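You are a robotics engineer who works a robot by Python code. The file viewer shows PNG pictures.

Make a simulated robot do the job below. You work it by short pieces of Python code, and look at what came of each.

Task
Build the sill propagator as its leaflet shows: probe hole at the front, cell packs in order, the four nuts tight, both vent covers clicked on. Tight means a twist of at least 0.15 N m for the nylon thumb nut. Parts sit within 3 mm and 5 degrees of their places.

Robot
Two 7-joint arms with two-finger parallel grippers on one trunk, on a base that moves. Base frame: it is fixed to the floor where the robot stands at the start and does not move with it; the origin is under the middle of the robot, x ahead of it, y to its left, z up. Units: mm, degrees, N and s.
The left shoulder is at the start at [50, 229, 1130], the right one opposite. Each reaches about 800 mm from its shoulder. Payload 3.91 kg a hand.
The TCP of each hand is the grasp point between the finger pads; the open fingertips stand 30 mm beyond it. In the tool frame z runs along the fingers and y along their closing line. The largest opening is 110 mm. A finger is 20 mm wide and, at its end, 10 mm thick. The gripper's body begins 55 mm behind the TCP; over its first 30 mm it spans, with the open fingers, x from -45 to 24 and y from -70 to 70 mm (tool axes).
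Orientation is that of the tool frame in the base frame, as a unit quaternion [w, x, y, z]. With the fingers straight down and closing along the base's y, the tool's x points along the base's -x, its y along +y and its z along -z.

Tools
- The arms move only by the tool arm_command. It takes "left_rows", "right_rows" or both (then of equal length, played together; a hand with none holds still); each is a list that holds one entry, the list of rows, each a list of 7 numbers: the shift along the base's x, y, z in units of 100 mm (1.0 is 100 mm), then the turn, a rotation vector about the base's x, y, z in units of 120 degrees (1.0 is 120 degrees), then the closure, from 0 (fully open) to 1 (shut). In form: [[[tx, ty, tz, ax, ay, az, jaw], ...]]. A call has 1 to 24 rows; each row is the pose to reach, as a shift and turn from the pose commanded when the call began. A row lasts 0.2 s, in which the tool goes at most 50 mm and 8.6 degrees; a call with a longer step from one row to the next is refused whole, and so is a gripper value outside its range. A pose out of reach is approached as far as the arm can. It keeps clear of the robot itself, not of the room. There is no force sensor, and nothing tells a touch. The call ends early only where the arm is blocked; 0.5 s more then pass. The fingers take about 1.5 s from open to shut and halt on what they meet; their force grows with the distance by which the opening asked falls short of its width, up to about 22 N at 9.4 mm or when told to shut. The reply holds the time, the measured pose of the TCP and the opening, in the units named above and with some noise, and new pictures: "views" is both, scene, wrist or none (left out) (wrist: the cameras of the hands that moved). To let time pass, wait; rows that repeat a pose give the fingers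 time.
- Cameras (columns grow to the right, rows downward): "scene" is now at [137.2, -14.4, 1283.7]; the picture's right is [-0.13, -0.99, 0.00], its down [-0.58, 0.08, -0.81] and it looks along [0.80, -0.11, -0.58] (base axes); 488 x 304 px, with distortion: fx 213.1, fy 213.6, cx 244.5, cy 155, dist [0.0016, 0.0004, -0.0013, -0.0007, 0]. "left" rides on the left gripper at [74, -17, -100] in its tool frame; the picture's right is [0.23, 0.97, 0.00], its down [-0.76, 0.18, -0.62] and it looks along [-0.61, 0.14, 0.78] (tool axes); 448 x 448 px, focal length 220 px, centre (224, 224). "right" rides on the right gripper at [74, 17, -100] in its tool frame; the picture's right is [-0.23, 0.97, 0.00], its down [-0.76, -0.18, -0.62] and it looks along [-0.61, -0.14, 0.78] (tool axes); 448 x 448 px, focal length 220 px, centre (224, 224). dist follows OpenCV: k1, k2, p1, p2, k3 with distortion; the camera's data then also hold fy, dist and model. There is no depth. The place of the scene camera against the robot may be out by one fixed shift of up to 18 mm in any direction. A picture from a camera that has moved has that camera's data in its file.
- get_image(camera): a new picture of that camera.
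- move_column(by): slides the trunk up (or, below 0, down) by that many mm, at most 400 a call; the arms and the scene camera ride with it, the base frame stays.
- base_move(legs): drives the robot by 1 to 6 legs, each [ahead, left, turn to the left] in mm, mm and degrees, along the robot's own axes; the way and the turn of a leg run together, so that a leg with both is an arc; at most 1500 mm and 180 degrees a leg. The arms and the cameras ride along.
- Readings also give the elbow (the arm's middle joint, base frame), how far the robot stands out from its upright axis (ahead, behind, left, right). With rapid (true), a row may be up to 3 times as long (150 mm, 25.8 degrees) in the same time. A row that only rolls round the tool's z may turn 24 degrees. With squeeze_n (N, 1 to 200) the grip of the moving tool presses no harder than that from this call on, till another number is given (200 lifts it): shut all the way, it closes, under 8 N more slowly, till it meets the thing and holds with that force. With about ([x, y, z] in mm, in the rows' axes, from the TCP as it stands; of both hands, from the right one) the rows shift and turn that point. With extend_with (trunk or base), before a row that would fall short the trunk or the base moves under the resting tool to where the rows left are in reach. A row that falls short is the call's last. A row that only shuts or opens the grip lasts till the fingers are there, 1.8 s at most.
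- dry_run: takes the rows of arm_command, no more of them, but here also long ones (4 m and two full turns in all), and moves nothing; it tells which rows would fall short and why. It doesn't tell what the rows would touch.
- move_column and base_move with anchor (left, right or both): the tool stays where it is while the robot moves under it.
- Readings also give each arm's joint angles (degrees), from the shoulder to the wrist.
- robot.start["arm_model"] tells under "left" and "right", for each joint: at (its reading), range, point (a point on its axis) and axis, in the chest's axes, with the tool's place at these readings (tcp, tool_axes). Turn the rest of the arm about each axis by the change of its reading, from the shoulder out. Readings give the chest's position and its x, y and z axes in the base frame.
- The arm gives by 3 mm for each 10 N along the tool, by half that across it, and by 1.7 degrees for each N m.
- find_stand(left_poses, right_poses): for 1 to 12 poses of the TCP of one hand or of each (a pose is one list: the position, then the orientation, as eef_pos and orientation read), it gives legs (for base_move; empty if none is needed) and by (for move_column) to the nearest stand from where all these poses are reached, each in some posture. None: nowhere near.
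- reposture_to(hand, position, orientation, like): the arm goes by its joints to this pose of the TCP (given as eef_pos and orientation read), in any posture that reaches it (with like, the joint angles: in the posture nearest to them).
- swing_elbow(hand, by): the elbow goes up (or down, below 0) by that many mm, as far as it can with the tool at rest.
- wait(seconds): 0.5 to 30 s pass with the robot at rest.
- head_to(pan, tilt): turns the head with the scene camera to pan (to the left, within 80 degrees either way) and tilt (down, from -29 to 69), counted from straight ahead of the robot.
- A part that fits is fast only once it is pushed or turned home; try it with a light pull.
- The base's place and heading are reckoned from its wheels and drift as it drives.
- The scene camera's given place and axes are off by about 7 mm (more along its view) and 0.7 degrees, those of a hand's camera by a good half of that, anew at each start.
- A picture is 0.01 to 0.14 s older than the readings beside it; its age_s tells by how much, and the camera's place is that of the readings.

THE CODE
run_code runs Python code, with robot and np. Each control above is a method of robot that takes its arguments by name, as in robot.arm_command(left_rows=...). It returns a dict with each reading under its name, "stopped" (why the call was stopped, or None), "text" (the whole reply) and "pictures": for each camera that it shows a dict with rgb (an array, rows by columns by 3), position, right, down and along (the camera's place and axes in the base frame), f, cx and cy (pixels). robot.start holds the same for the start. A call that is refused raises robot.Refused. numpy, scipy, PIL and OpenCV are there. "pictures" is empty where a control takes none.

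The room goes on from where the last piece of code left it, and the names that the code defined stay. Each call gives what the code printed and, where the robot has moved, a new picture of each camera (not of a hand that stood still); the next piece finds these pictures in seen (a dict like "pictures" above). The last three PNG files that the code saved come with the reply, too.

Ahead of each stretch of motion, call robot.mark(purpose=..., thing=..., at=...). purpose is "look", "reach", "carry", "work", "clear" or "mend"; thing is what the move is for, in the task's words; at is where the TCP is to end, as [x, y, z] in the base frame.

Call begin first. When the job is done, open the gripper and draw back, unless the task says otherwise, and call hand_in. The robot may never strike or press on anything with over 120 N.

Request:
begin()

```text
The code runs in /workdir/runs/start0.
t: 0.0
left_eef_pos: [488.3, 98.2, 1119.0]
left_orientation: [0.0, 0.0, 1.0, -0.001]
left_width: 109.7
left_joint angles: [111.5, 24.3, -89.0, 80.8, -71.9, 102.5, -121.2]
left_elbow: [322.4, 338.4, 1237.0]
right_eef_pos: [382.8, -276.5, 1068.4]
right_orientation: [0.0, 0.001, 1.0, 0.0]
right_width: 109.8
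right_joint angles: [-21.3, 133.2, 28.5, 115.6, -53.1, 74.3, -140.8]
right_elbow: [146.3, -447.9, 1326.9]
trunk travel left (down, up): [-350.0, 153.0]
robot x, y, heading: [1.7, -0.6, -0.2]
stands out: [535.0, 295.0, 400.0, 523.0]
chest position: [0.2, -0.5, 1129.4]
chest axes: [[1.0, 0.0, 0.0], [0.0, 1.0, 0.0], [0.0, 0.0, 1.0]]
head pan, tilt: [-7.6, 35.8]
at 0 s; pictures: scene, right, left
```

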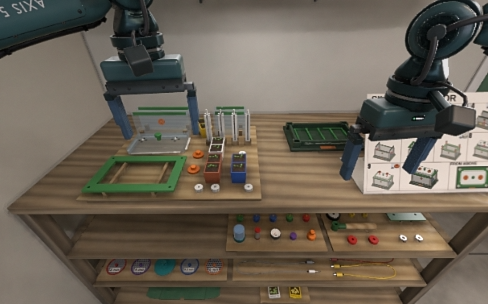

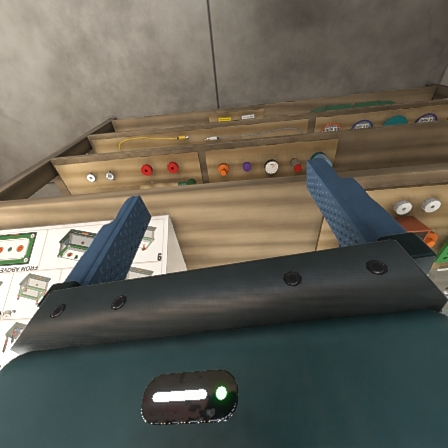

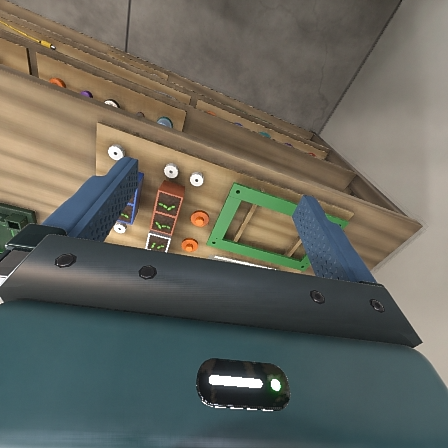

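```python
import numpy as np, cv2, json
from PIL import Image
S=robot.start
print(S.keys())
for k,v in S.items():
    if k not in('pictures','text'): print(k, v)
for k,p in S['pictures'].items():
    print(k,{a:b for a,b in p.items() if a!='rgb'})
def save(img,name,scale=3,box=None):
    if isinstance(img,dict): img=img['rgb']
    if box: img=img[box[1]:box[3],box[0]:box[2]]
    im=cv2.resize(np.ascontiguousarray(img),None,fx=scale,fy=scale,interpolation=cv2.INTER_CUBIC)
    Image.fromarray(im).save(name)
save(S['pictures']['scene'],'s0.png',3)
save(S['pictures']['scene'],'s1.png',7,(70,90,270,210))
save(S['pictures']['scene'],'s2.png',6,(270,80,488,210))
```

```text
dict_keys(['stopped', 'text', 't', 'left_eef_pos', 'left_orientation', 'left_width', 'left_joint angles', 'left_elbow', 'right_eef_pos', 'right_orientation', 'right_width', 'right_joint angles', 'right_elbow', 'trunk travel left (down, up)', 'robot x, y, heading', 'stands out', 'chest position', 'chest axes', 'head pan, tilt', 'pictures', 'arm_model'])
stopped None
t 0.0
left_eef_pos [488.3, 98.2, 1119.0]
left_orientation [0.0, 0.0, 1.0, -0.001]
left_width 109.7
left_joint angles [111.5, 24.3, -89.0, 80.8, -71.9, 102.5, -121.2]
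left_elbow [322.4, 338.4, 1237.0]
right_eef_pos [382.8, -276.5, 1068.4]
right_orientation [0.0, 0.001, 1.0, 0.0]
right_width 109.8
right_joint angles [-21.3, 133.2, 28.5, 115.6, -53.1, 74.3, -140.8]
right_elbow [146.3, -447.9, 1326.9]
trunk travel left (down, up) [-350.0, 153.0]
robot x, y, heading [1.7, -0.6, -0.2]
stands out [535.0, 295.0, 400.0, 523.0]
chest position [0.2, -0.5, 1129.4]
chest axes [[1.0, 0.0, 0.0], [0.0, 1.0, 0.0], [0.0, 0.0, 1.0]]
head pan, tilt [-7.6, 35.8]
arm_model {'left': {'at': [111.49, 24.26, -89.04, 80.83, -71.92, 102.53, -121.23], 'range': [[-66.0, 170.0], [-23.0, 147.0], [-147.0, 147.0], [2.0, 144.0], [-164.0, 164.0], [-115.0, 115.0], [-172.0, 172.0]], 'point': [[50.0, 164.6, 0.0], [50.0, 229.0, 0.0], [128.9, 267.2, 31.1], [320.5, 338.1, 106.8], [384.7, 269.1, 133.8], [488.0, 98.8, 178.1], [488.0, 98.8, 123.1]], 'axis': [[0.0, -1.0, 0.0], [-0.3663, 0.0, 0.9305], [-0.8483, -0.4109, -0.334], [0.3727, -0.0153, -0.9278], [-0.5065, 0.8344, -0.2173], [0.8548, 0.519, 0.0003], [-0.0004, 0.0001, 1.0]], 'slides': [False, False, False, False, False, False, False], 'tcp': [488.1, 98.8, -11.9], 'tool_axes': [[-1.0, -0.0006, -0.0004], [-0.0006, 1.0, -0.0001], [0.0004, -0.0001, -1.0]]}, 'right': {'at': [-21.27, 133.15, 28.49, 115.57, -53.14, 74.32, -140.77], 'range': [[-66.0, 170.0], [-23.0, 147.0], [-147.0, 147.0], [2.0, 144.0], [-164.0, 164.0], [-115.0, 115.0], [-172.0, 172.0]], 'point': [[50.0, -164.6, 0.0], [50.0, -229.0, 0.0], [73.1, -296.8, 59.3], [145.8, -448.6, 197.7], [230.0, -400.5, 183.3], [382.1, -276.2, 128.2], [382.1, -276.2, 73.2]], 'axis': [[0.0, -1.0, 0.0], [-0.9319, 0.0, 0.3627], [0.2481, -0.7295, 0.6374], [-0.2119, 0.6011, 0.7705], [0.7456, 0.6091, -0.2701], [-0.6326, 0.7745, 0.0002], [-0.0001, 0.0002, -1.0]], 'slides': [False, False, False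, False, False, False, False], 'tcp': [382.1, -276.2, -61.8], 'tool_axes': [[-1.0, -0.0002, 0.0001], [-0.0002, 1.0, 0.0002], [-0.0001, 0.0002, -1.0]]}}
scene {'position': array([ 137.2,  -14.4, 1283.7]), 'right': array([-0.1324, -0.9912,  0.    ]), 'down': array([-0.5798,  0.0775, -0.8111]), 'along': array([ 0.8039, -0.1074, -0.5849]), 'f': 213.1, 'cx': 244.5, 'cy': 155.0, 'fy': 213.6, 'dist': array([ 0.0016,  0.0004, -0.0013, -0.0007,  0.    ]), 'model': 'radial', 'age_s': 0.012}
right {'position': array([ 308.7, -259.3, 1167.2]), 'right': array([2.265e-01, 9.740e-01, 6.000e-04]), 'down': array([ 0.7619, -0.1775,  0.6229]), 'along': array([ 0.6068, -0.1406, -0.7823]), 'f': 220.3, 'cx': 224.0, 'cy': 224.0, 'age_s': 0.044}
left {'position': array([ 416. ,   82.4, 1220. ]), 'right': array([-2.266e-01,  9.740e-01,  8.000e-04]), 'down': array([0.7611, 0.1765, 0.6241]), 'along': array([ 0.6078,  0.142 , -0.7813]), 'f': 220.3, 'cx': 224.0, 'cy': 224.0, 'age_s': 0.018}
at 0 s; pictures: s0.png, s1.png, s2.png
```

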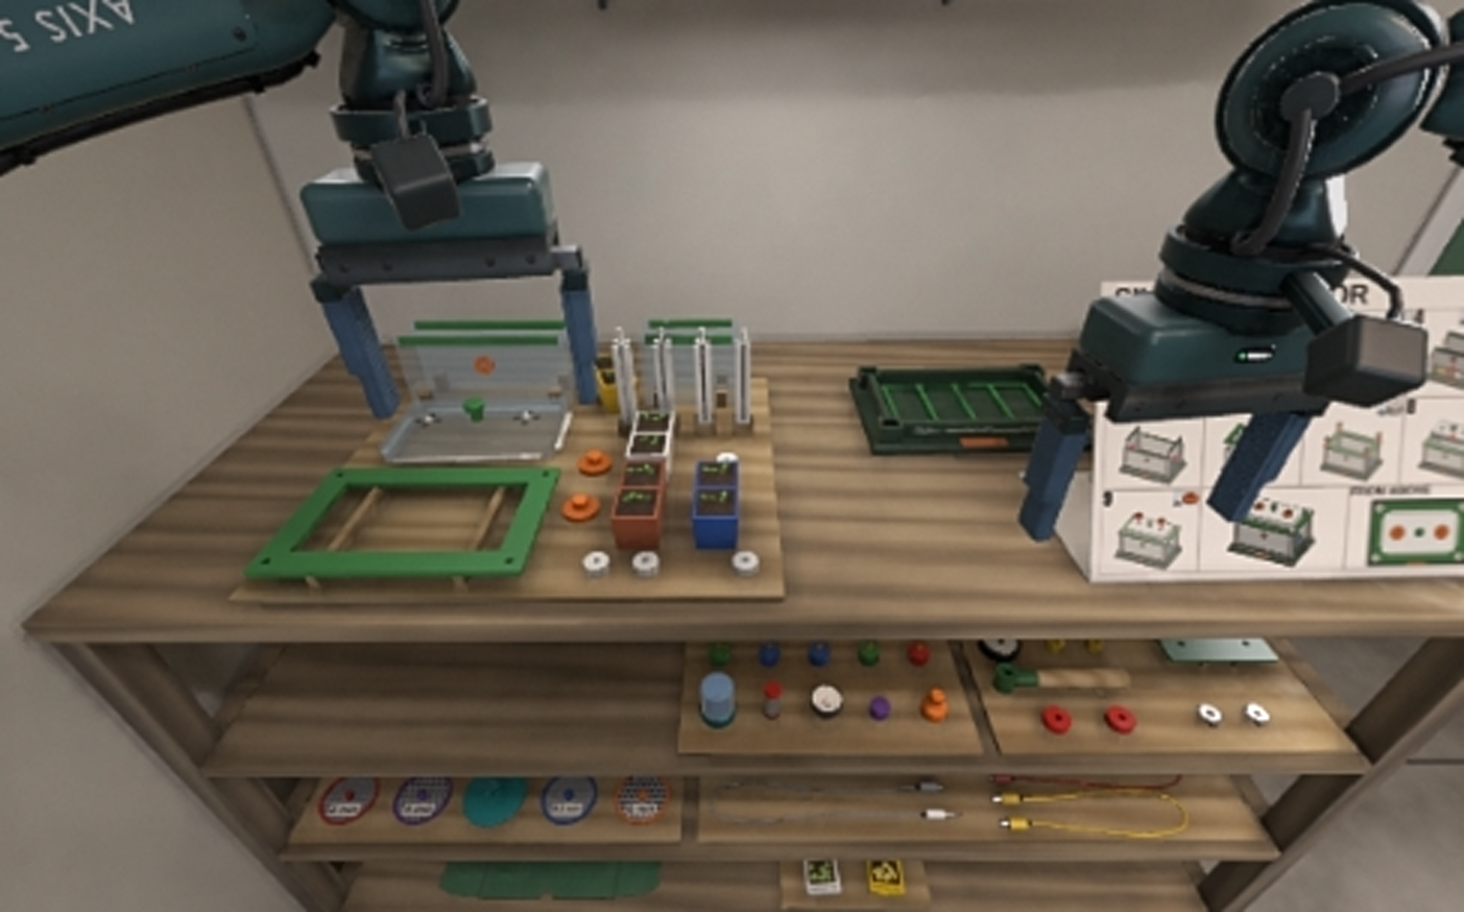

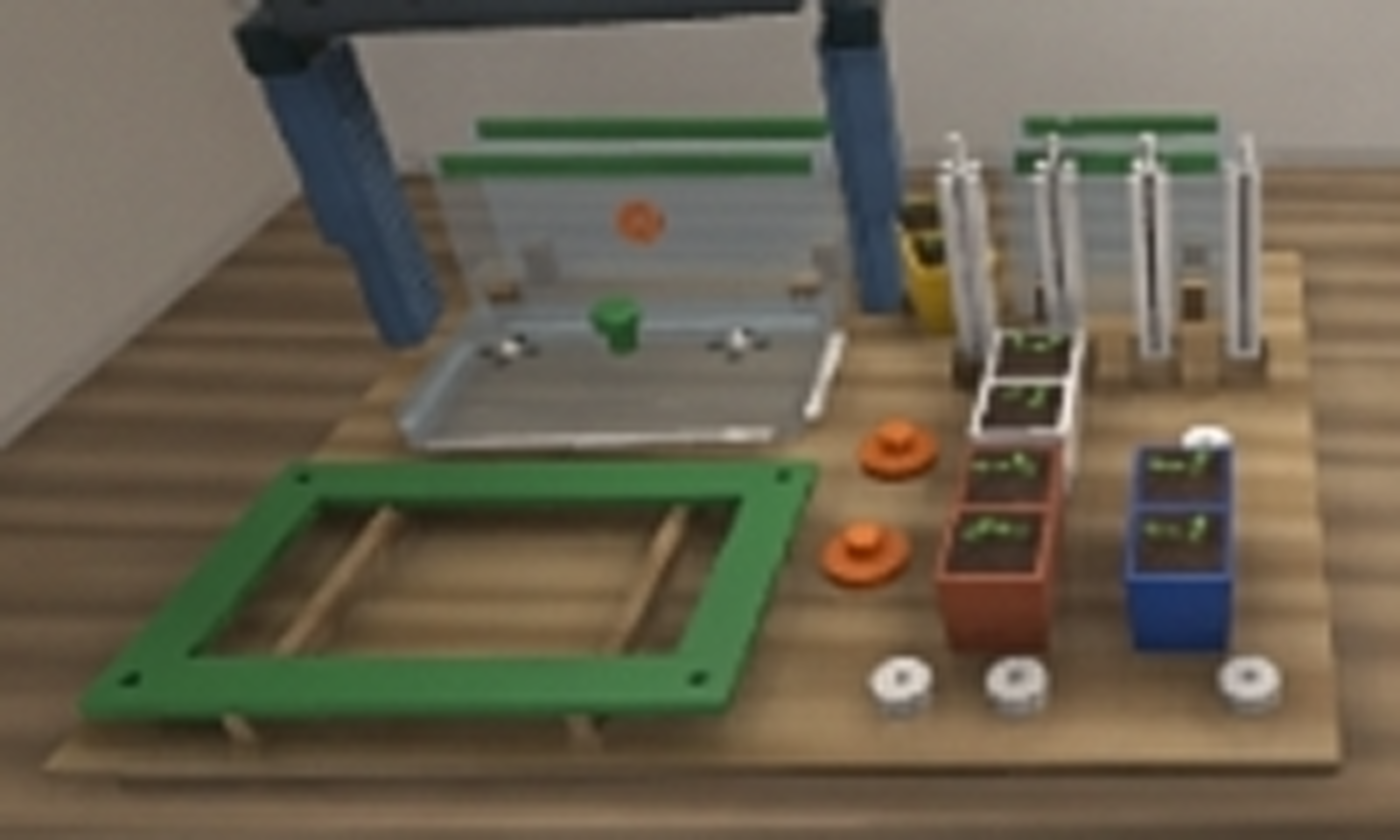

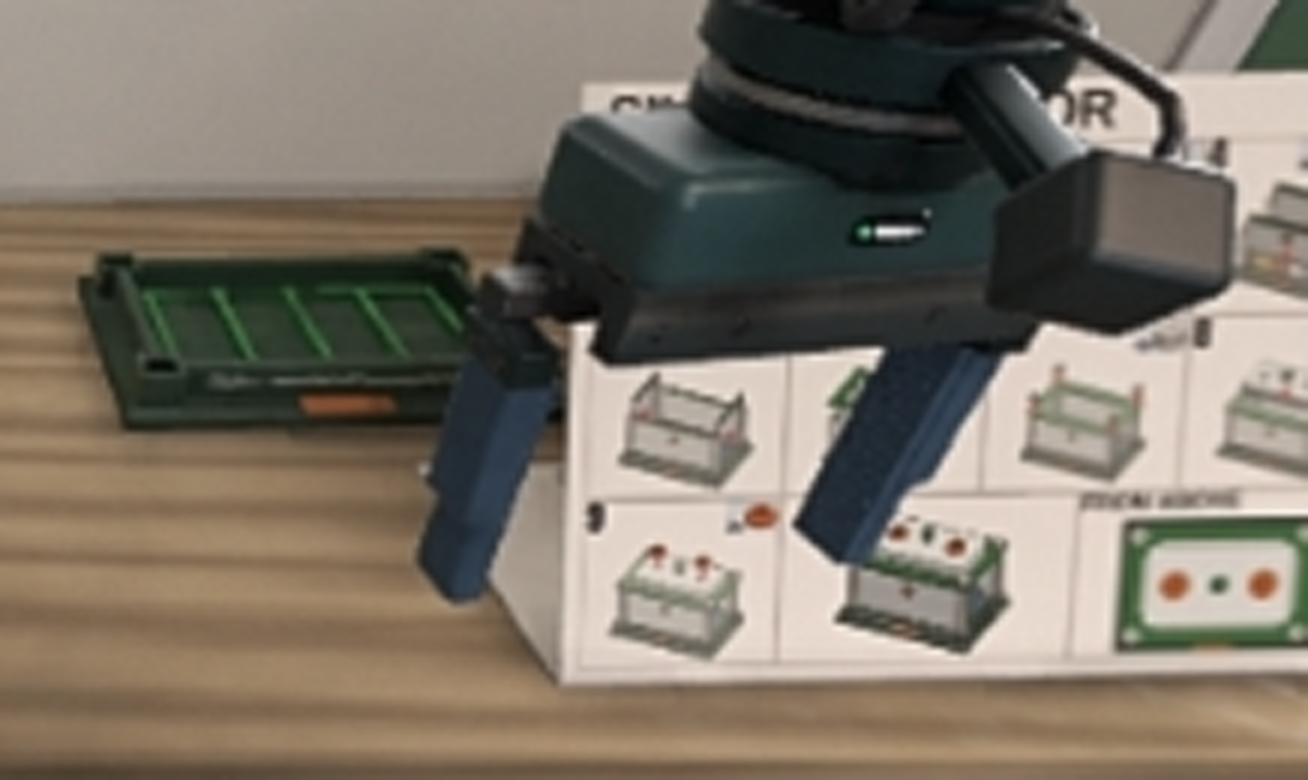

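```python
from scipy.spatial.transform import Rotation as Rot
def ray(p,u,v):
    fy=p.get('fy',p['f'])
    x=(u-p['cx'])/p['f']; y=(v-p['cy'])/fy
    if 'dist' in p:
        K=np.array([[p['f'],0,p['cx']],[0,fy,p['cy']],[0,0,1]])
        x,y=cv2.undistortPoints(np.array([[[u,v]]],float),K,np.array(p['dist'],float))[0,0]
    d=np.array(p['along'])+x*np.array(p['right'])+y*np.array(p['down'])
    return np.array(p['position'],float),d/np.linalg.norm(d)
def onz(p,u,v,z):
    o,d=ray(p,u,v); return o+d*(z-o[2])/d[2]
def proj(p,X):
    X=np.atleast_2d(np.array(X,float))-np.array(p['position'])
    c=np.stack([X@np.array(p['right']),X@np.array(p['down']),X@np.array(p['along'])],1)
    fy=p.get('fy',p['f'])
    if 'dist' in p:
        K=np.array([[p['f'],0,p['cx']],[0,fy,p['cy']],[0,0,1]])
        return cv2.projectPoints(c,np.zeros(3),np.zeros(3),K,np.array(p['dist'],float))[0][:,0]
    return np.stack([p['cx']+p['f']*c[:,0]/c[:,2],p['cy']+fy*c[:,1]/c[:,2]],1)
def tri(obs):
    A=np.zeros((3,3));b=np.zeros(3)
    rs=[ray(*o) for o in obs]
    for o,d in rs:
        M=np.eye(3)-np.outer(d,d);A+=M;b+=M@o
    X=np.linalg.solve(A,b)
    return X.round(1),[round(float(np.linalg.norm(np.cross(X-o,d))),1) for o,d in rs]
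P0=S['pictures']
save(P0['left'],'l0.png',6,(80,110,320,280))
save(P0['right'],'r0.png',5,(0,180,220,380))
print(tri([(P0['scene'],198.7,187),(P0['left'],196.5,179)]))
print(tri([(P0['scene'],215,187),(P0['left'],171,171)]))
print(tri([(P0['scene'],248.5,187),(P0['left'],115.5,152.5),]))
print(tri([(P0['scene'],261,199),(P0['left'],96.5,123.5),]))
print(tri([(P0['scene'],364,193),(P0['right'],169,215),]))
```

```text
(array([636.6,  69.8, 807.5]), [5.9, 5.9])
(array([631.6,  17.9, 805.6]), [4.9, 4.9])
(array([617.6, -88.2, 805.2]), [4.2, 4.2])
(array([ 574.3, -121.5,  793.3]), [2.9, 2.9])
(array([ 522.2, -414.1,  835. ]), [0.0, 0.0])
at 0 s; pictures: l0.png, r0.png
```

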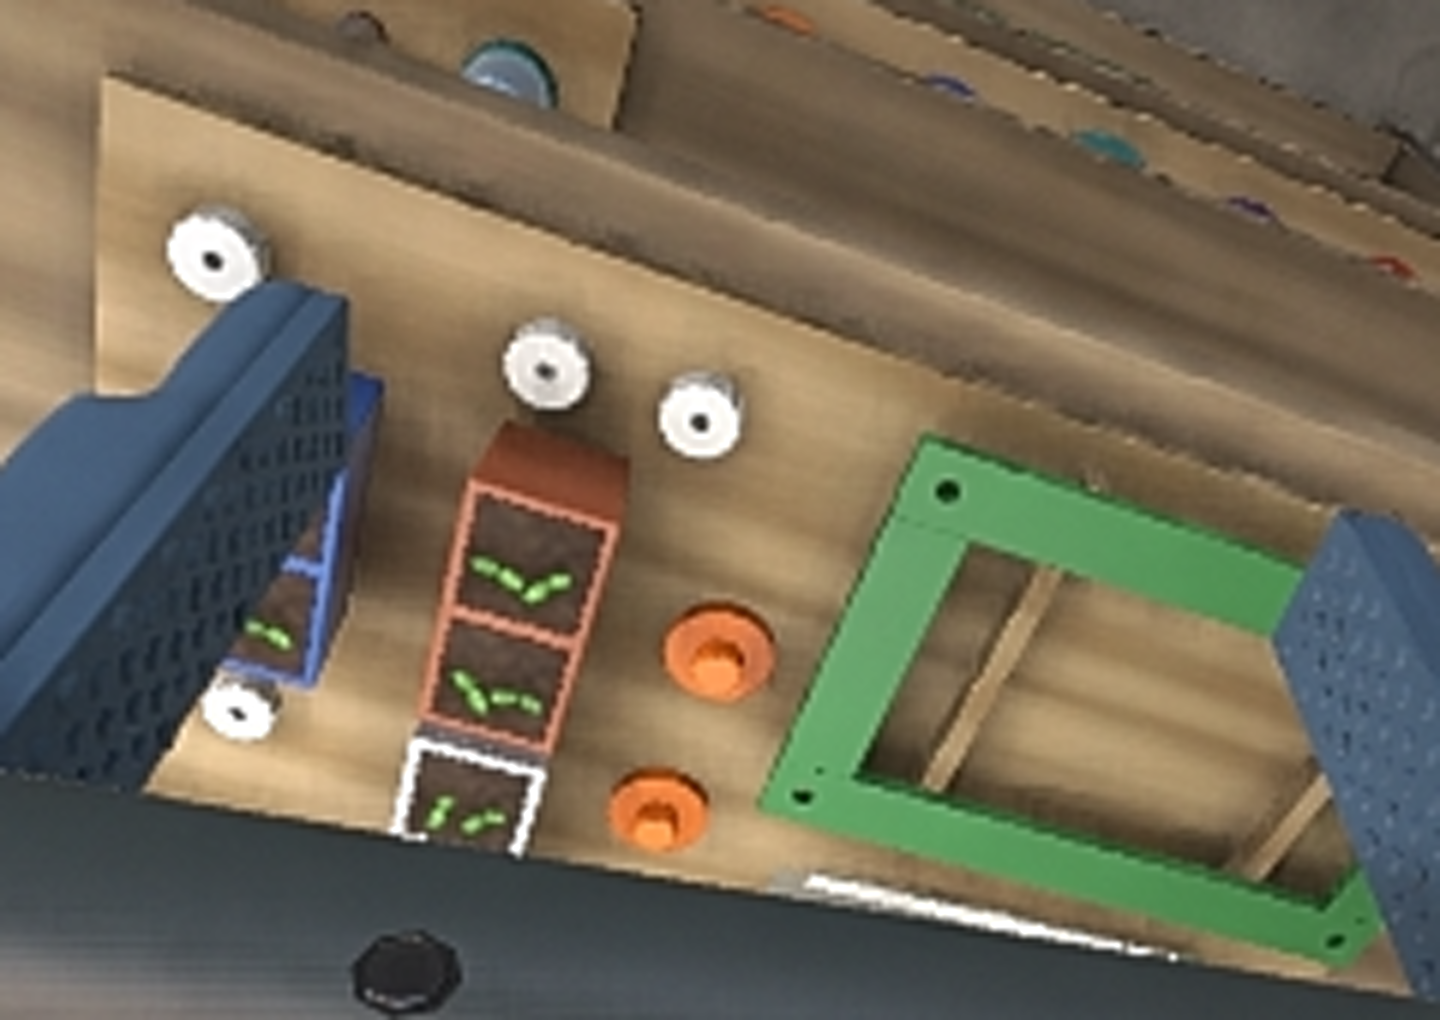

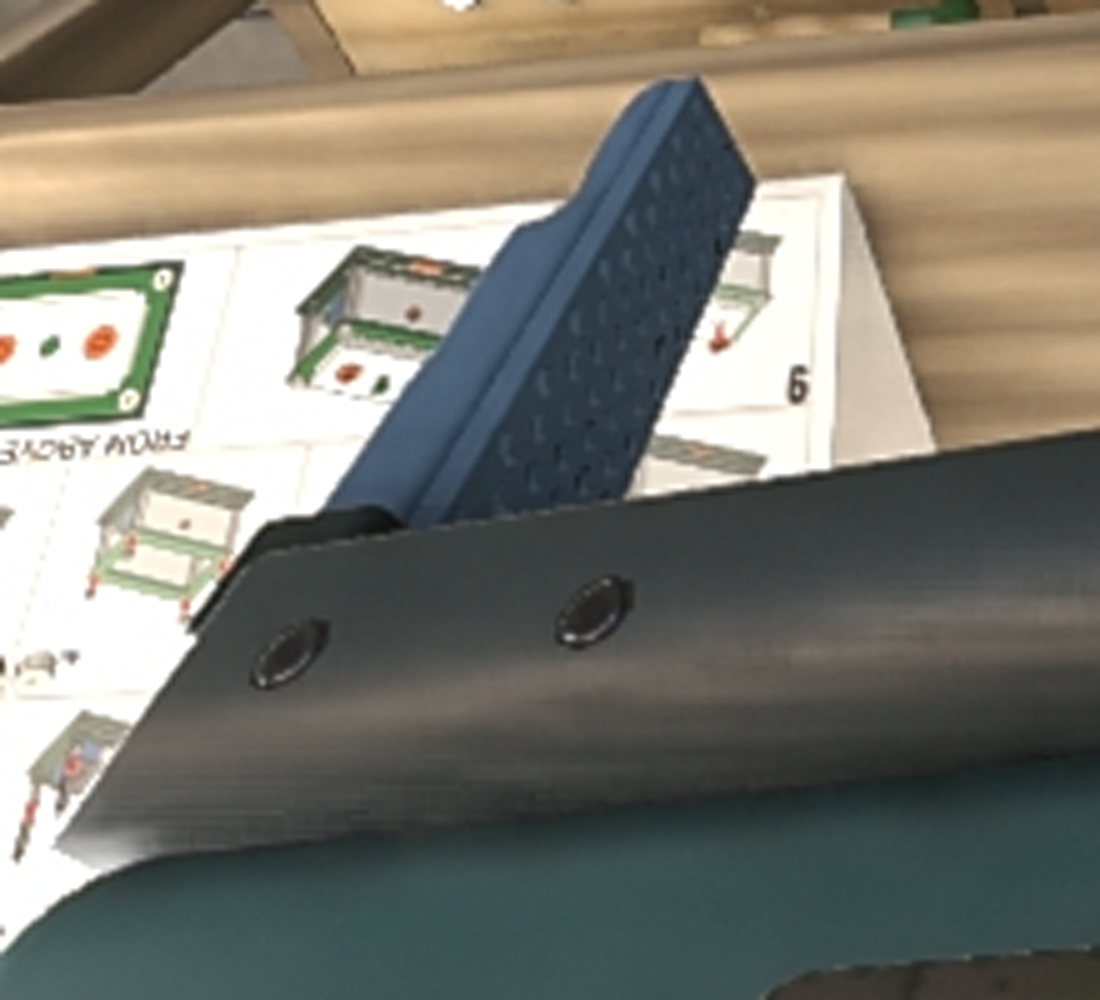

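```python
sc=P0['scene']
for n,(u,v,z) in dict(tableFL=(8,209,790),tableFR=(440,212,790),tableBack=(270,113,790),tableBL=(113,114,790),boardFL=(77,199.5,795),boardFR=(261,199,795),boardBR=(256,126,795),
  trayFL=(291,151,790),trayBL=(283,127,795),label=(328,147.5,798),leafBL=(364,193,790),post4=(247.5,143,795),post1=(209,143,795),paneL=(141,132,800),paneL2=(147,127,800),paneR=(185,132,800),short=(240,134,795),yellow=(204,137,795),lid=(158,143,800),frameFL=(82,192,815),frameBR=(186.5,156,815)).items():
    print(n,onz(sc,u,v,z).round())
for x in (600,650,700,750):
    o,d=ray(sc,367,94); print(o+d*(x-o[0])/d[0])
```

```text
tableFL [639. 615. 790.]
tableFR [ 461. -628.  790.]
tableBack [1184. -294.  790.]
tableBL [1281.  546.  790.]
boardFL [647. 430. 795.]
boardFR [ 575. -124.  795.]
boardBR [1038. -191.  795.]
trayFL [ 818. -296.  790.]
trayBL [1011. -317.  795.]
label [ 811. -450.  798.]
leafBL [ 561. -454.  790.]
post4 [ 893. -128.  795.]
post1 [915.  34. 795.]
paneL [1041.  340.  800.]
paneL2 [1087.  324.  800.]
paneR [1015.  142.  800.]
short [ 973. -105.  795.]
yellow [968.  56. 795.]
lid [935. 246. 800.]
frameFL [656. 412. 815.]
frameBR [804. 115. 815.]
[ 600.         -376.76406327 1100.30715967]
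[ 650.         -415.91316258 1080.49375859]
[ 700.         -455.0622619  1060.68035752]
[ 750.         -494.21136122 1040.86695645]
at 0 s; pictures: none, as the robot has not moved
```

```python
save(P0['right'],'r0.png',8,(300,170,448,290))
L0=P0['left'];R0=P0['right']
print(tri([(sc,198.7,187),(L0,196.3,180),(R0,432,205)]))
print(tri([(sc,215,187),(L0,170.5,171.5),(R0,403,207.5)]))
print(tri([(L0,196.3,180),(R0,432,205)]))
print(tri([(L0,170.5,171.5),(R0,403,207.5)]))
print(tri([(sc,215,187),(R0,403,207.5)]))
```

```text
(array([627.2,  70.2, 819. ]), [7.5, 5.9, 4.0])
(array([621.6,  19.3, 817.7]), [6.4, 4.8, 3.6])
(array([630.1,  76.1, 814.7]), [2.3, 2.3])
(array([623.7,  23.6, 814.4]), [2.1, 2.1])
(array([609. ,  12.1, 829.3]), [0.8, 0.8])
at 0 s; pictures: r0.png
```

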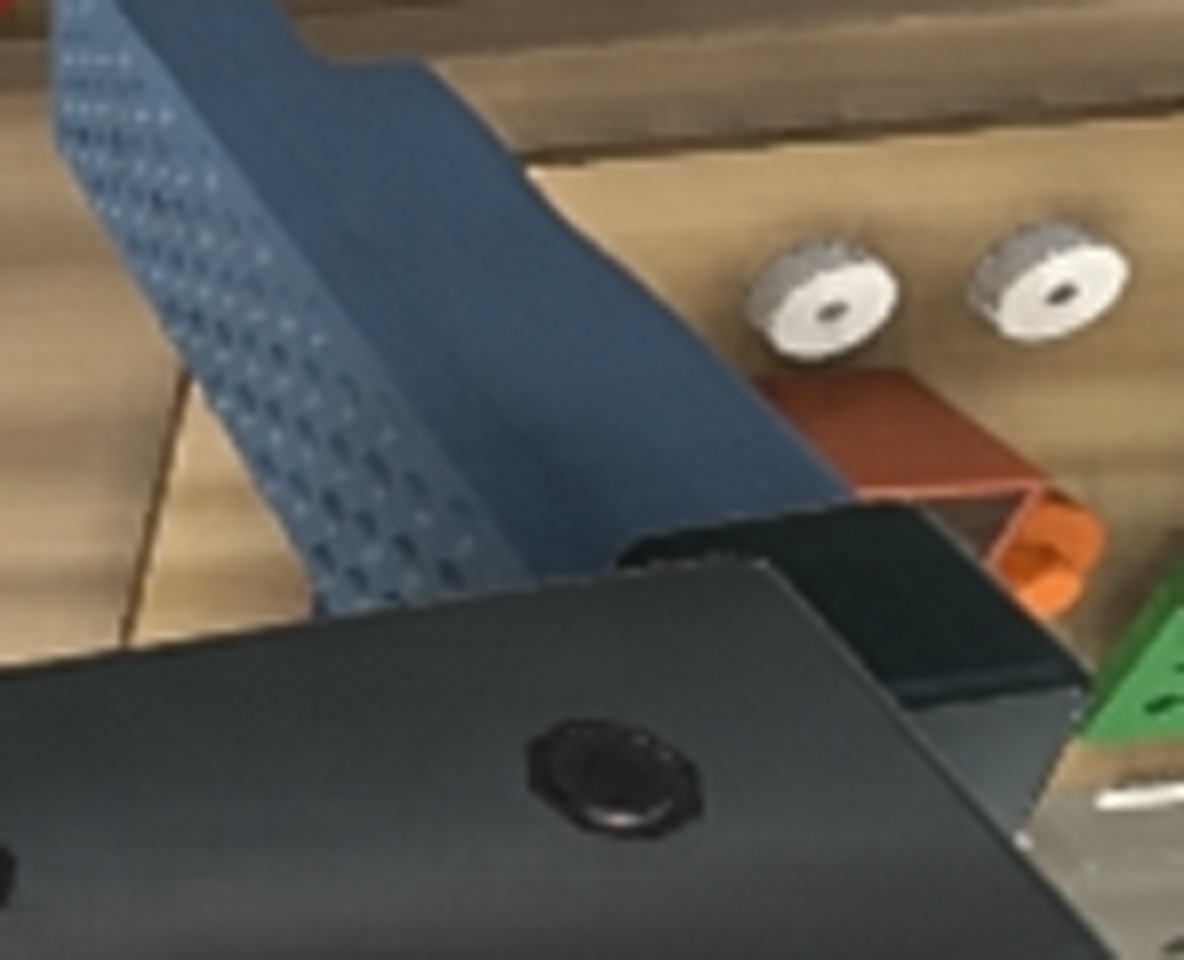

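```python
robot.mark(purpose="look",thing="table foot and own base",at=[488,98,1119])
r=robot.head_to(pan=-8,tilt=69)
print(r['text'])
Pdown=r['pictures']['scene']
save(Pdown,'s0.png',3)
```

```text
t: 1.4
left_eef_pos: [488.3, 98.2, 1119.0]
left_orientation: [0.0, 0.0, 1.0, -0.001]
left_width: 109.7
left_joint angles: [111.5, 24.3, -89.0, 80.8, -71.9, 102.5, -121.2]
left_elbow: [322.4, 338.4, 1237.0]
right_eef_pos: [382.8, -276.5, 1068.4]
right_orientation: [0.0, 0.001, 1.0, 0.0]
right_width: 109.8
right_joint angles: [-21.3, 133.2, 28.5, 115.6, -53.1, 74.3, -140.8]
right_elbow: [146.3, -447.9, 1326.9]
trunk travel left (down, up): [-350.0, 153.0]
robot x, y, heading: [1.7, -0.6, -0.2]
stands out: [535.0, 295.0, 400.0, 523.0]
chest position: [0.2, -0.5, 1129.4]
chest axes: [[1.0, 0.0, 0.0], [0.0, 1.0, 0.0], [0.0, 0.0, 1.0]]
head pan, tilt: [-8.0, 68.7]
at 1 s; pictures: scene, s0.png
```

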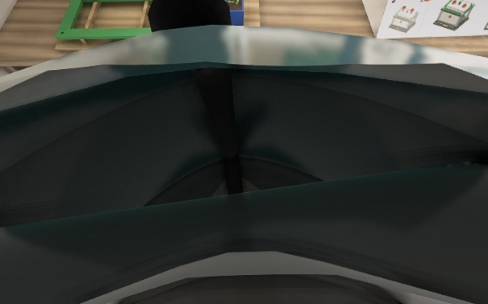

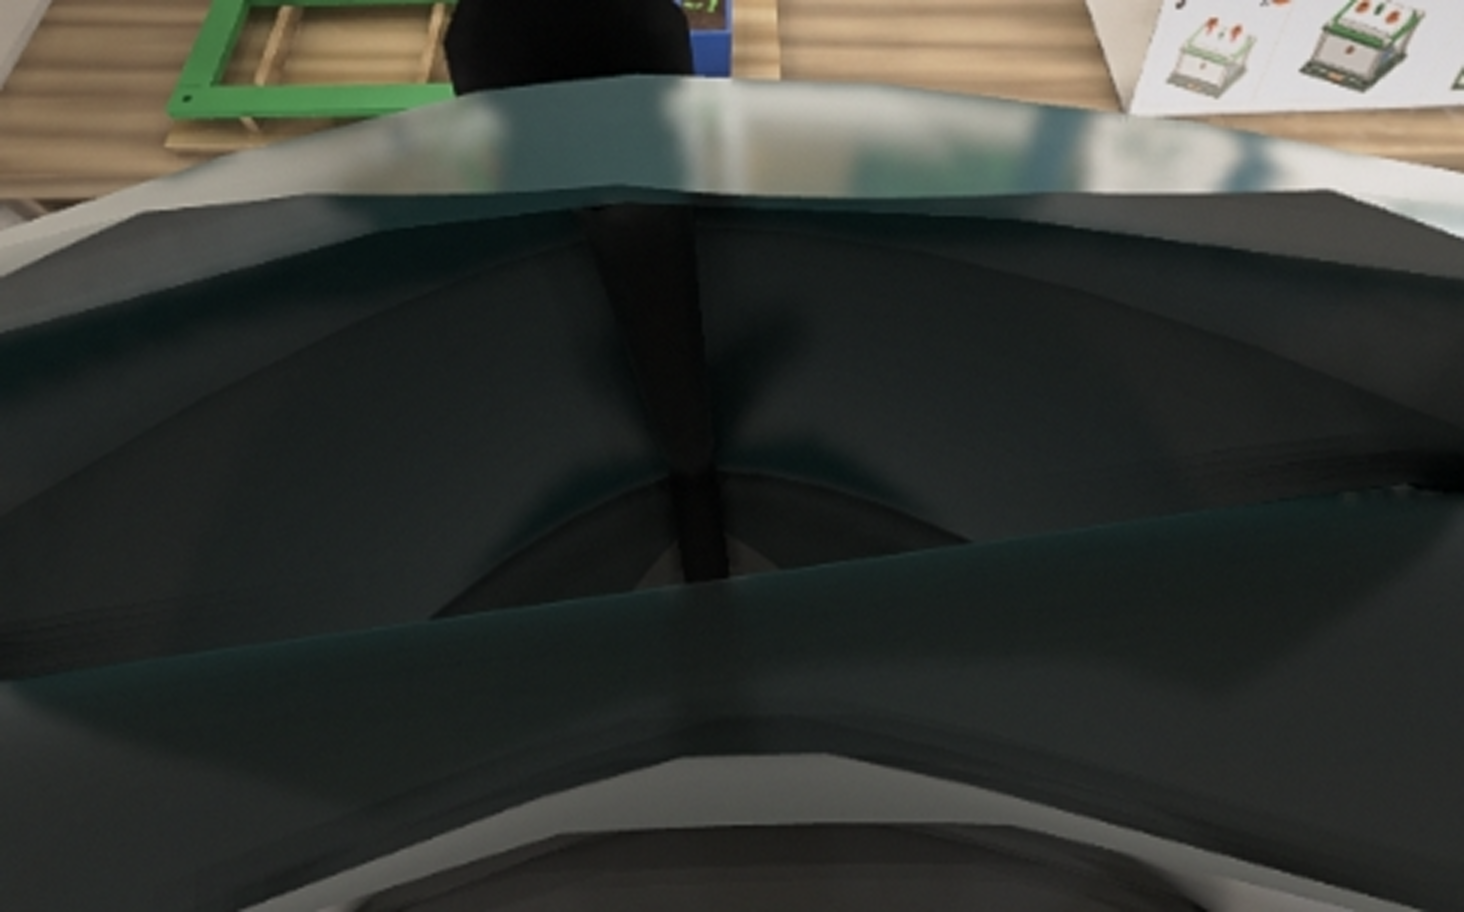

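```python
robot.mark(purpose="look",thing="leaflet",at=[383,-276,1068])
r=robot.head_to(pan=-35,tilt=30)
Pleaf=r['pictures']['scene']
save(Pleaf,'s0.png',3)
TH=np.radians(-8.1)
def uv(u,v,z): return np.array([u*np.cos(TH)-v*np.sin(TH),u*np.sin(TH)+v*np.cos(TH),z])
def touv(p): return np.array([p[0]*np.cos(TH)+p[1]*np.sin(TH),-p[0]*np.sin(TH)+p[1]*np.cos(TH),p[2]])
RD=Rot.from_matrix(np.array([[-1,0,0],[0,1,0],[0,0,-1.]]))
def q(R): 
    x=R.as_quat(); return [float(x[3]),float(x[0]),float(x[1]),float(x[2])]
def Rq(qq): return Rot.from_quat([qq[1],qq[2],qq[3],qq[0]])
def down(yaw): return Rot.from_euler('z',yaw,degrees=True)*RD
def pose(p,R): return [float(a) for a in p]+q(R)
tray=[pose(uv(u,v,950),down(-8)) for u in(860,1000) for v in(-200,-440)]
panes=[pose(uv(1010,370,930),down(82)),pose(uv(1000,30,930),down(82))]
for kw in (dict(right_poses=tray),dict(left_poses=tray),dict(left_poses=panes),dict(right_poses=tray+panes[1:]),dict(right_poses=tray,left_poses=panes),dict(right_poses=[pose(uv(1000,-300,950),down(-8))]),dict(right_poses=[pose(uv(1200,-300,950),down(-8))])):
    try:
        x=robot.find_stand(**kw); print(list(kw),x['text'] if isinstance(x,dict) else x)
    except Exception as e: print('E',e)
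```

```text
['right_poses'] legs: None
by: None
['left_poses'] legs: None
by: None
['left_poses'] legs: None
by: None
['right_poses'] legs: None
by: None
['right_poses', 'left_poses'] legs: None
by: None
['right_poses'] legs: [[225.0, -75.0, 0.0], [0.0, 0.0, 60.0]]
by: 0.0
['right_poses'] legs: None
by: None
at 3 s; pictures: scene, s0.png
```

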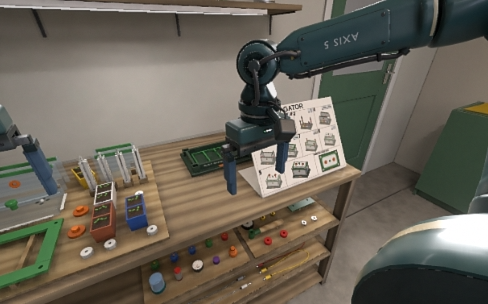

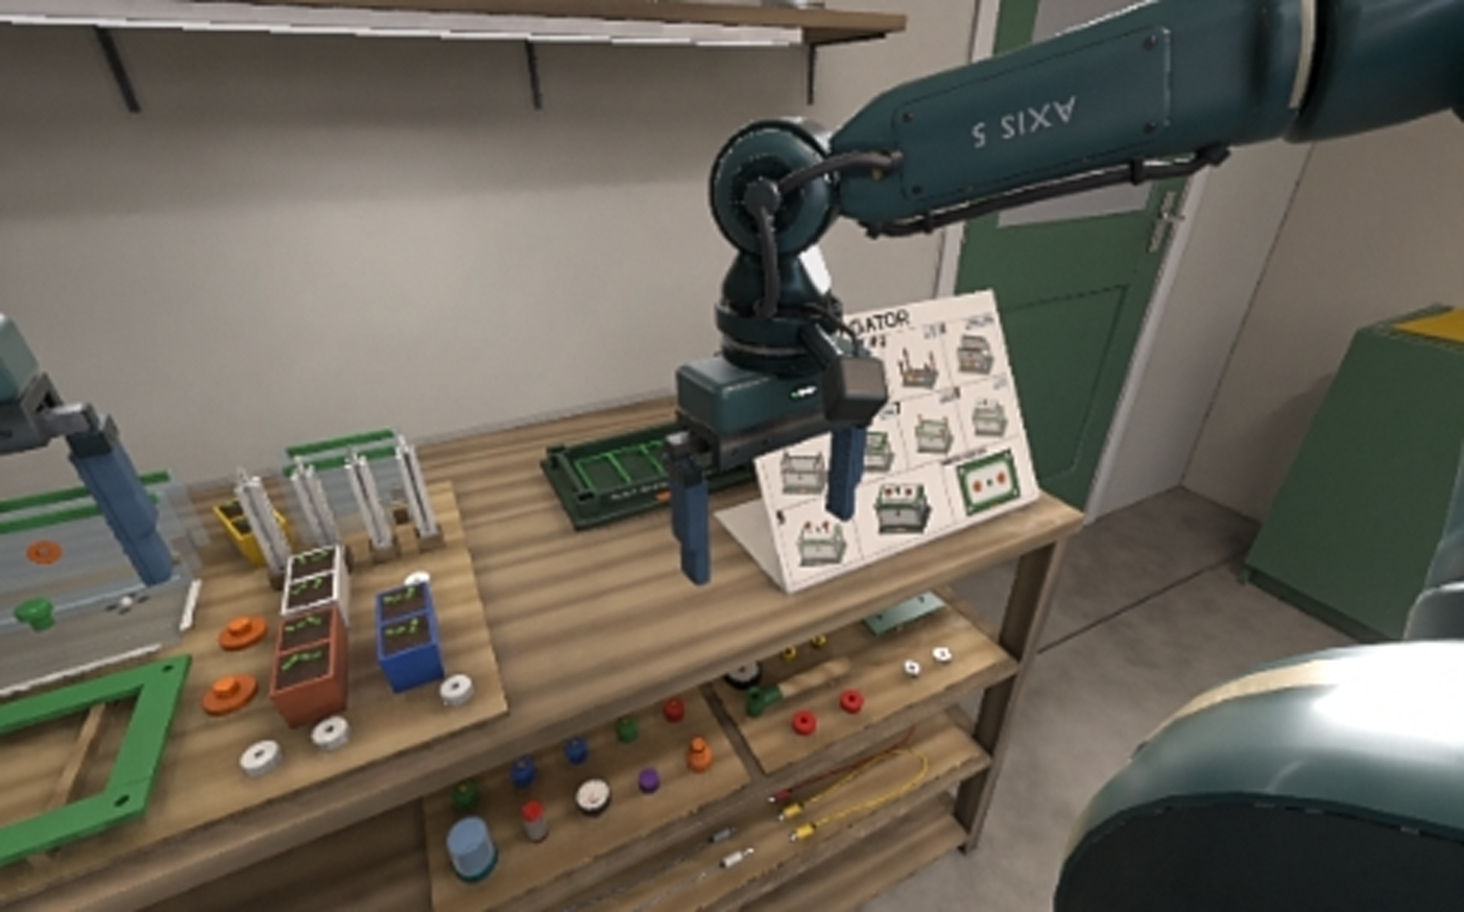

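```python
ZT=800
bl=touv(onz(Pleaf,263,197,ZT)); br=touv(onz(Pleaf,346.5,165,ZT)); print(bl,br,np.linalg.norm(br-bl))
print('wedge back',touv(onz(Pleaf,238.5,171,ZT)))
def onv(p,u,v,V):
    o,d=ray(p,u,v); o=touv(o);d=touv(d); return o+d*(V-o[1])/d[1]
def onu(p,u,v,U):
    o,d=ray(p,u,v); o=touv(o);d=touv(d); return o+d*(U-o[0])/d[0]
print('TR',onv(Pleaf,331,97,br[1]),'TL',onv(sc,367,94,bl[1]))
print('table FR',touv(onz(Pleaf,361,171,ZT)),touv(onz(Pleaf,0,293,ZT)), 'back',touv(onz(Pleaf,180,140,ZT)))
print('tray',touv(onz(Pleaf,192,176,ZT)),touv(onz(Pleaf,180,155,ZT+5)))
print('bracket bottom',onu(Pleaf,179,36,1180),onu(Pleaf,270,34,1180),'shelf back',onu(Pleaf,270,14,1180))
V=onu(Pleaf,270,14,1180)[1]
print('shelf front',onv(Pleaf,301,8,V))

CAM={'left':dict(p=np.array([74,-17,-100.])),'right':dict(p=np.array([74,17,-100.]))}
ST={'r':robot.wait(0.5) if False else S}
CMD={h:[np.array(S[h+'_eef_pos'],float),Rq(S[h+'_orientation']),0.0] for h in('left','right')}
LOG=[]
def meas(h,r=None):
    r=r or ST['r']; return np.array(r[h+'_eef_pos'],float),Rq(r[h+'_orientation'])
def sync(h):
    p,R=meas(h); CMD[h][0]=p;CMD[h][1]=R
def mkpath(start,wps,mm=40,deg=7,ease=True,blend=0):
    pts=[start]
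    for w in wps:
        p,R,j=(list(w)+[None,None])[:3]
        pts.append([np.array(p,float) if p is not None else pts[-1][0],R if R is not None else pts[-1][1],j if j is not None else pts[-1][2]])
    cost=[max(np.linalg.norm(b[0]-a[0])/mm,np.degrees((b[1]*a[1].inv()).magnitude())/deg,1e-3) for a,b in zip(pts,pts[1:])]
    cum=np.r_[0,np.cumsum(cost)];T=cum[-1]
    def at(s):
        s=min(max(s,0),T); i=min(np.searchsorted(cum,s,side='right')-1,len(cost)-1); f=(s-cum[i])/cost[i]
        a,b=pts[i],pts[i+1]
        return [a[0]+f*(b[0]-a[0]),Rot.from_rotvec(f*(b[1]*a[1].inv()).as_rotvec())*a[1],a[2]+f*(b[2]-a[2])]
    if ease and T>1.5:
        n=int(np.ceil(T+1.3)); w=np.ones(n); w[0]=0.5; w[-1]=0.3
        if n>3: w[-2]=0.75
        while (w/w.sum()*T).max()>1.0001:
            w=np.insert(w,1,1.0)
        ss=np.cumsum(w)/w.sum()*T
    else:
        n=max(1,int(np.ceil(T-1e-6))); ss=np.arange(1,n+1)/n*T
    return [at(s) for s in ss]
def torows(start,path):
    return [[*map(float,(p-start[0])/100),*map(float,np.degrees((R*start[1].inv()).as_rotvec())/120),float(np.clip(j,0,1))] for p,R,j in path]
def status(r,hs):
    for h in hs:
        p,R=meas(h,r)
        print(h,'t',r['t'],'uv',touv(p).round(1),'err',(touv(p)-touv(CMD[h][0])).round(1),'rot err',np.degrees((R*CMD[h][1].inv()).as_rotvec()).round(2),'w',r[h+'_width'],'J',r[h+'_joint angles'],'elbow',touv(r[h+'_elbow']).round(),'STOP:'+str(r['stopped']) if r['stopped'] else '')
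def play(paths,views='none',quiet=False,**kw):
    n=max(len(p) for p in paths.values())
    paths={h:p+[p[-1]]*(n-len(p)) for h,p in paths.items()}
    i=0
    while i<n:
        k=min(24,n-i)
        # keep the turn from the call's start under 175 degrees
        for h,p in paths.items():
            acc=0;prev=CMD[h][1]
            for m in range(k):
                acc+=np.degrees((p[i+m][1]*prev.inv()).magnitude());prev=p[i+m][1]
                if acc>176: k=m;break
        args={h+'_rows':[torows(CMD[h],p[i:i+k])] for h,p in paths.items()}
        last=i+k>=n
        if last and views!='none': args['views']=views
        r=robot.arm_command(**args,**kw); ST['r']=r
        for h,p in paths.items(): CMD[h]=list(p[i+k-1])
        i+=k
        if r['stopped']:
            print('STOPPED',r['text']); status(r,paths)
            for h in paths: sync(h)
            return r
    if not quiet: status(r,paths)
    return r
def go(h,wps,mm=40,deg=7,hold=0,ease=True,**kw):
    path=mkpath(CMD[h],wps,mm,deg,ease); path+=[path[-1]]*hold
    return play({h:path},**kw)
def dry(h,wps):
    path=mkpath(CMD[h],wps,120,20,False)
    r=robot.dry_run(**{h+'_rows':[torows(CMD[h],path)]}); print(r['text']); return r
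def shot(h):
    r=robot.get_image(camera=h); p=r['pictures'][h]
    return p
def tilt(yaw,phi):
    # tool pitched forward by phi, heading yaw (base frame)
    return Rot.from_euler('z',yaw,degrees=True)*Rot.from_euler('y',-phi,degrees=True)*RD
print(tilt(0,40).as_matrix().round(2))
```

```text
[ 604.24628537 -358.90126238  800.        ] [ 617.05030259 -783.28200141  800.        ] 424.5738504896982
wedge back [ 785.55605248 -351.43796217  800.        ]
TR [ 771.61936326 -783.28200141 1053.0933914 ] TL [ 769.29603372 -358.90126238 1056.30094475]
table FR [ 558.20668245 -799.07122767  800.        ] [595.60333567 314.19672455 800.        ] back [1183.68652979 -200.47243102  800.        ]
tray [ 837.07913284 -172.38623754  800.        ] [1016.22276896 -164.97292387  805.        ]
bracket bottom [1180.         -267.50494494 1275.27512361] [1180.         -723.82312963 1280.70693157] shelf back [1180.         -717.88206454 1364.76280854]
shelf front [ 952.15319475 -717.88206454 1373.26901665]
[[-0.77  0.    0.64]
 [ 0.    1.    0.  ]
 [-0.64  0.   -0.77]]
at 3 s; pictures: none, as the robot has not moved
```

```python
tgt=uv(622,-585,1055)
robot.mark(purpose="look",thing="leaflet",at=list(map(float,tgt)))
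r=go('right',[(tgt,tilt(-8,45),0)],views='wrist')
p=r['pictures']['right']; PL1=p
def save180(img,name,scale=3,box=None):
    if isinstance(img,dict): img=img['rgb']
    if box: img=img[box[1]:box[3],box[0]:box[2]]
    save(img[::-1,::-1],name,scale)
save180(p,'r0.png',4,(0,0,448,280))
```

```text
right t 5.7 uv [ 566.5 -487.3 1057.5] err [-55.5  97.7   2.5] rot err [ 0.61 11.91  1.91] w 109.8 J [-37.6, 97.3, 47.4, 85.5, -89.7, 67.2, -172.8] elbow [ 169. -517. 1162.]
at 6 s; pictures: scene, right, r0.png
```

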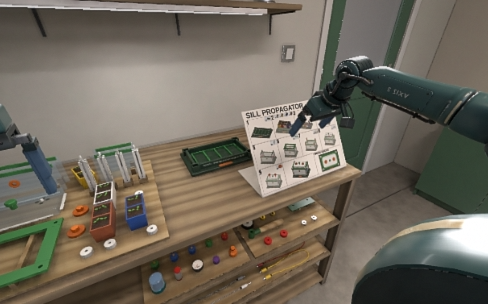

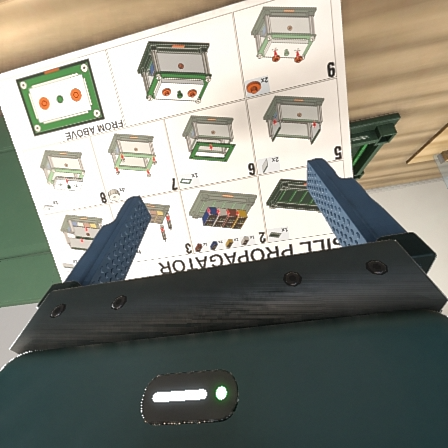

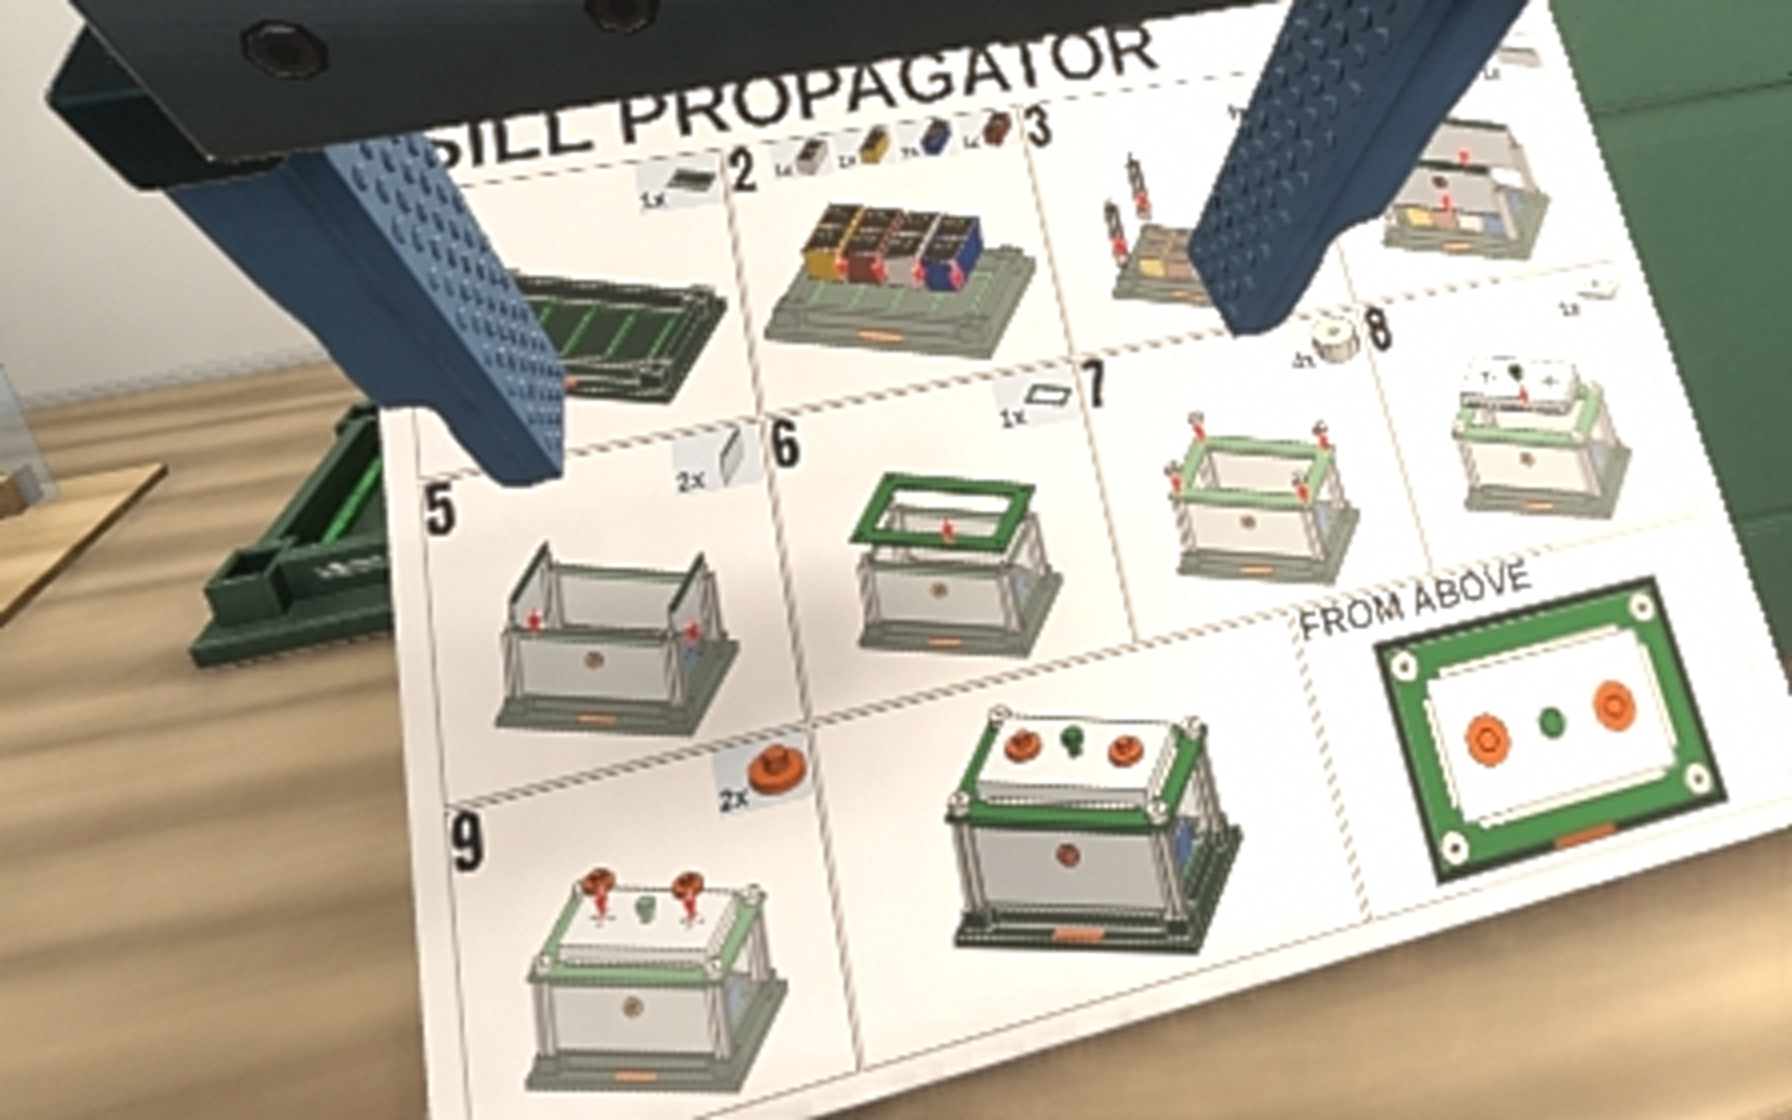

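```python
print(r['text'])
def avg(h,n=6):
    ps=[shot(h) for i in range(n)]
    p=dict(ps[0]); p['rgb']=np.mean([x['rgb'].astype(float) for x in ps],0).round().astype(np.uint8)
    for k in('position','right','down','along'): p[k]=np.mean([x[k] for x in ps],0)
    p['pos_sd']=np.std([x['position'] for x in ps],0)
    return p
PL1=avg('right',8); print(PL1['pos_sd'])
save180(PL1,'r0.png',12,(165,175,280,260))
save180(PL1,'r1.png',10,(40,130,185,260))
PS1=avg('scene',8)
save(PS1,'s0.png',8,(170,100,360,205))
```

```text
t: 5.7
left_eef_pos: [488.3, 98.2, 1118.9]
left_orientation: [0.0, 0.0, 1.0, -0.001]
left_width: 109.7
left_joint angles: [111.6, 24.2, -89.0, 80.6, -71.8, 102.7, -121.3]
left_elbow: [320.0, 339.0, 1235.8]
right_eef_pos: [492.2, -562.3, 1057.5]
right_orientation: [0.284, 0.048, 0.957, -0.022]
right_width: 109.8
right_joint angles: [-37.6, 97.3, 47.4, 85.5, -89.7, 67.2, -172.8]
right_elbow: [94.5, -535.4, 1161.5]
right hand out of reach, approached as far as the arm can: row 9 (row 9: joint 7 at its end (1 is at the shoulder); short by 32.0 mm and 3.0 degrees)
right joints allow a turn about the tool's z of: [340.0, 0.0]
trunk travel left (down, up): [-350.0, 153.0]
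robot x, y, heading: [1.7, -0.6, -0.2]
stands out: [535.0, 295.0, 400.0, 634.0]
chest position: [0.3, 1.0, 1128.3]
chest axes: [[1.0, 0.0, 0.0], [0.0, 1.0, 0.0], [0.0, 0.0, 1.0]]
head pan, tilt: [-35.0, 30.1]
[5.68434189e-14 0.00000000e+00 0.00000000e+00]
at 6 s; pictures: r0.png, r1.png, s0.png
```

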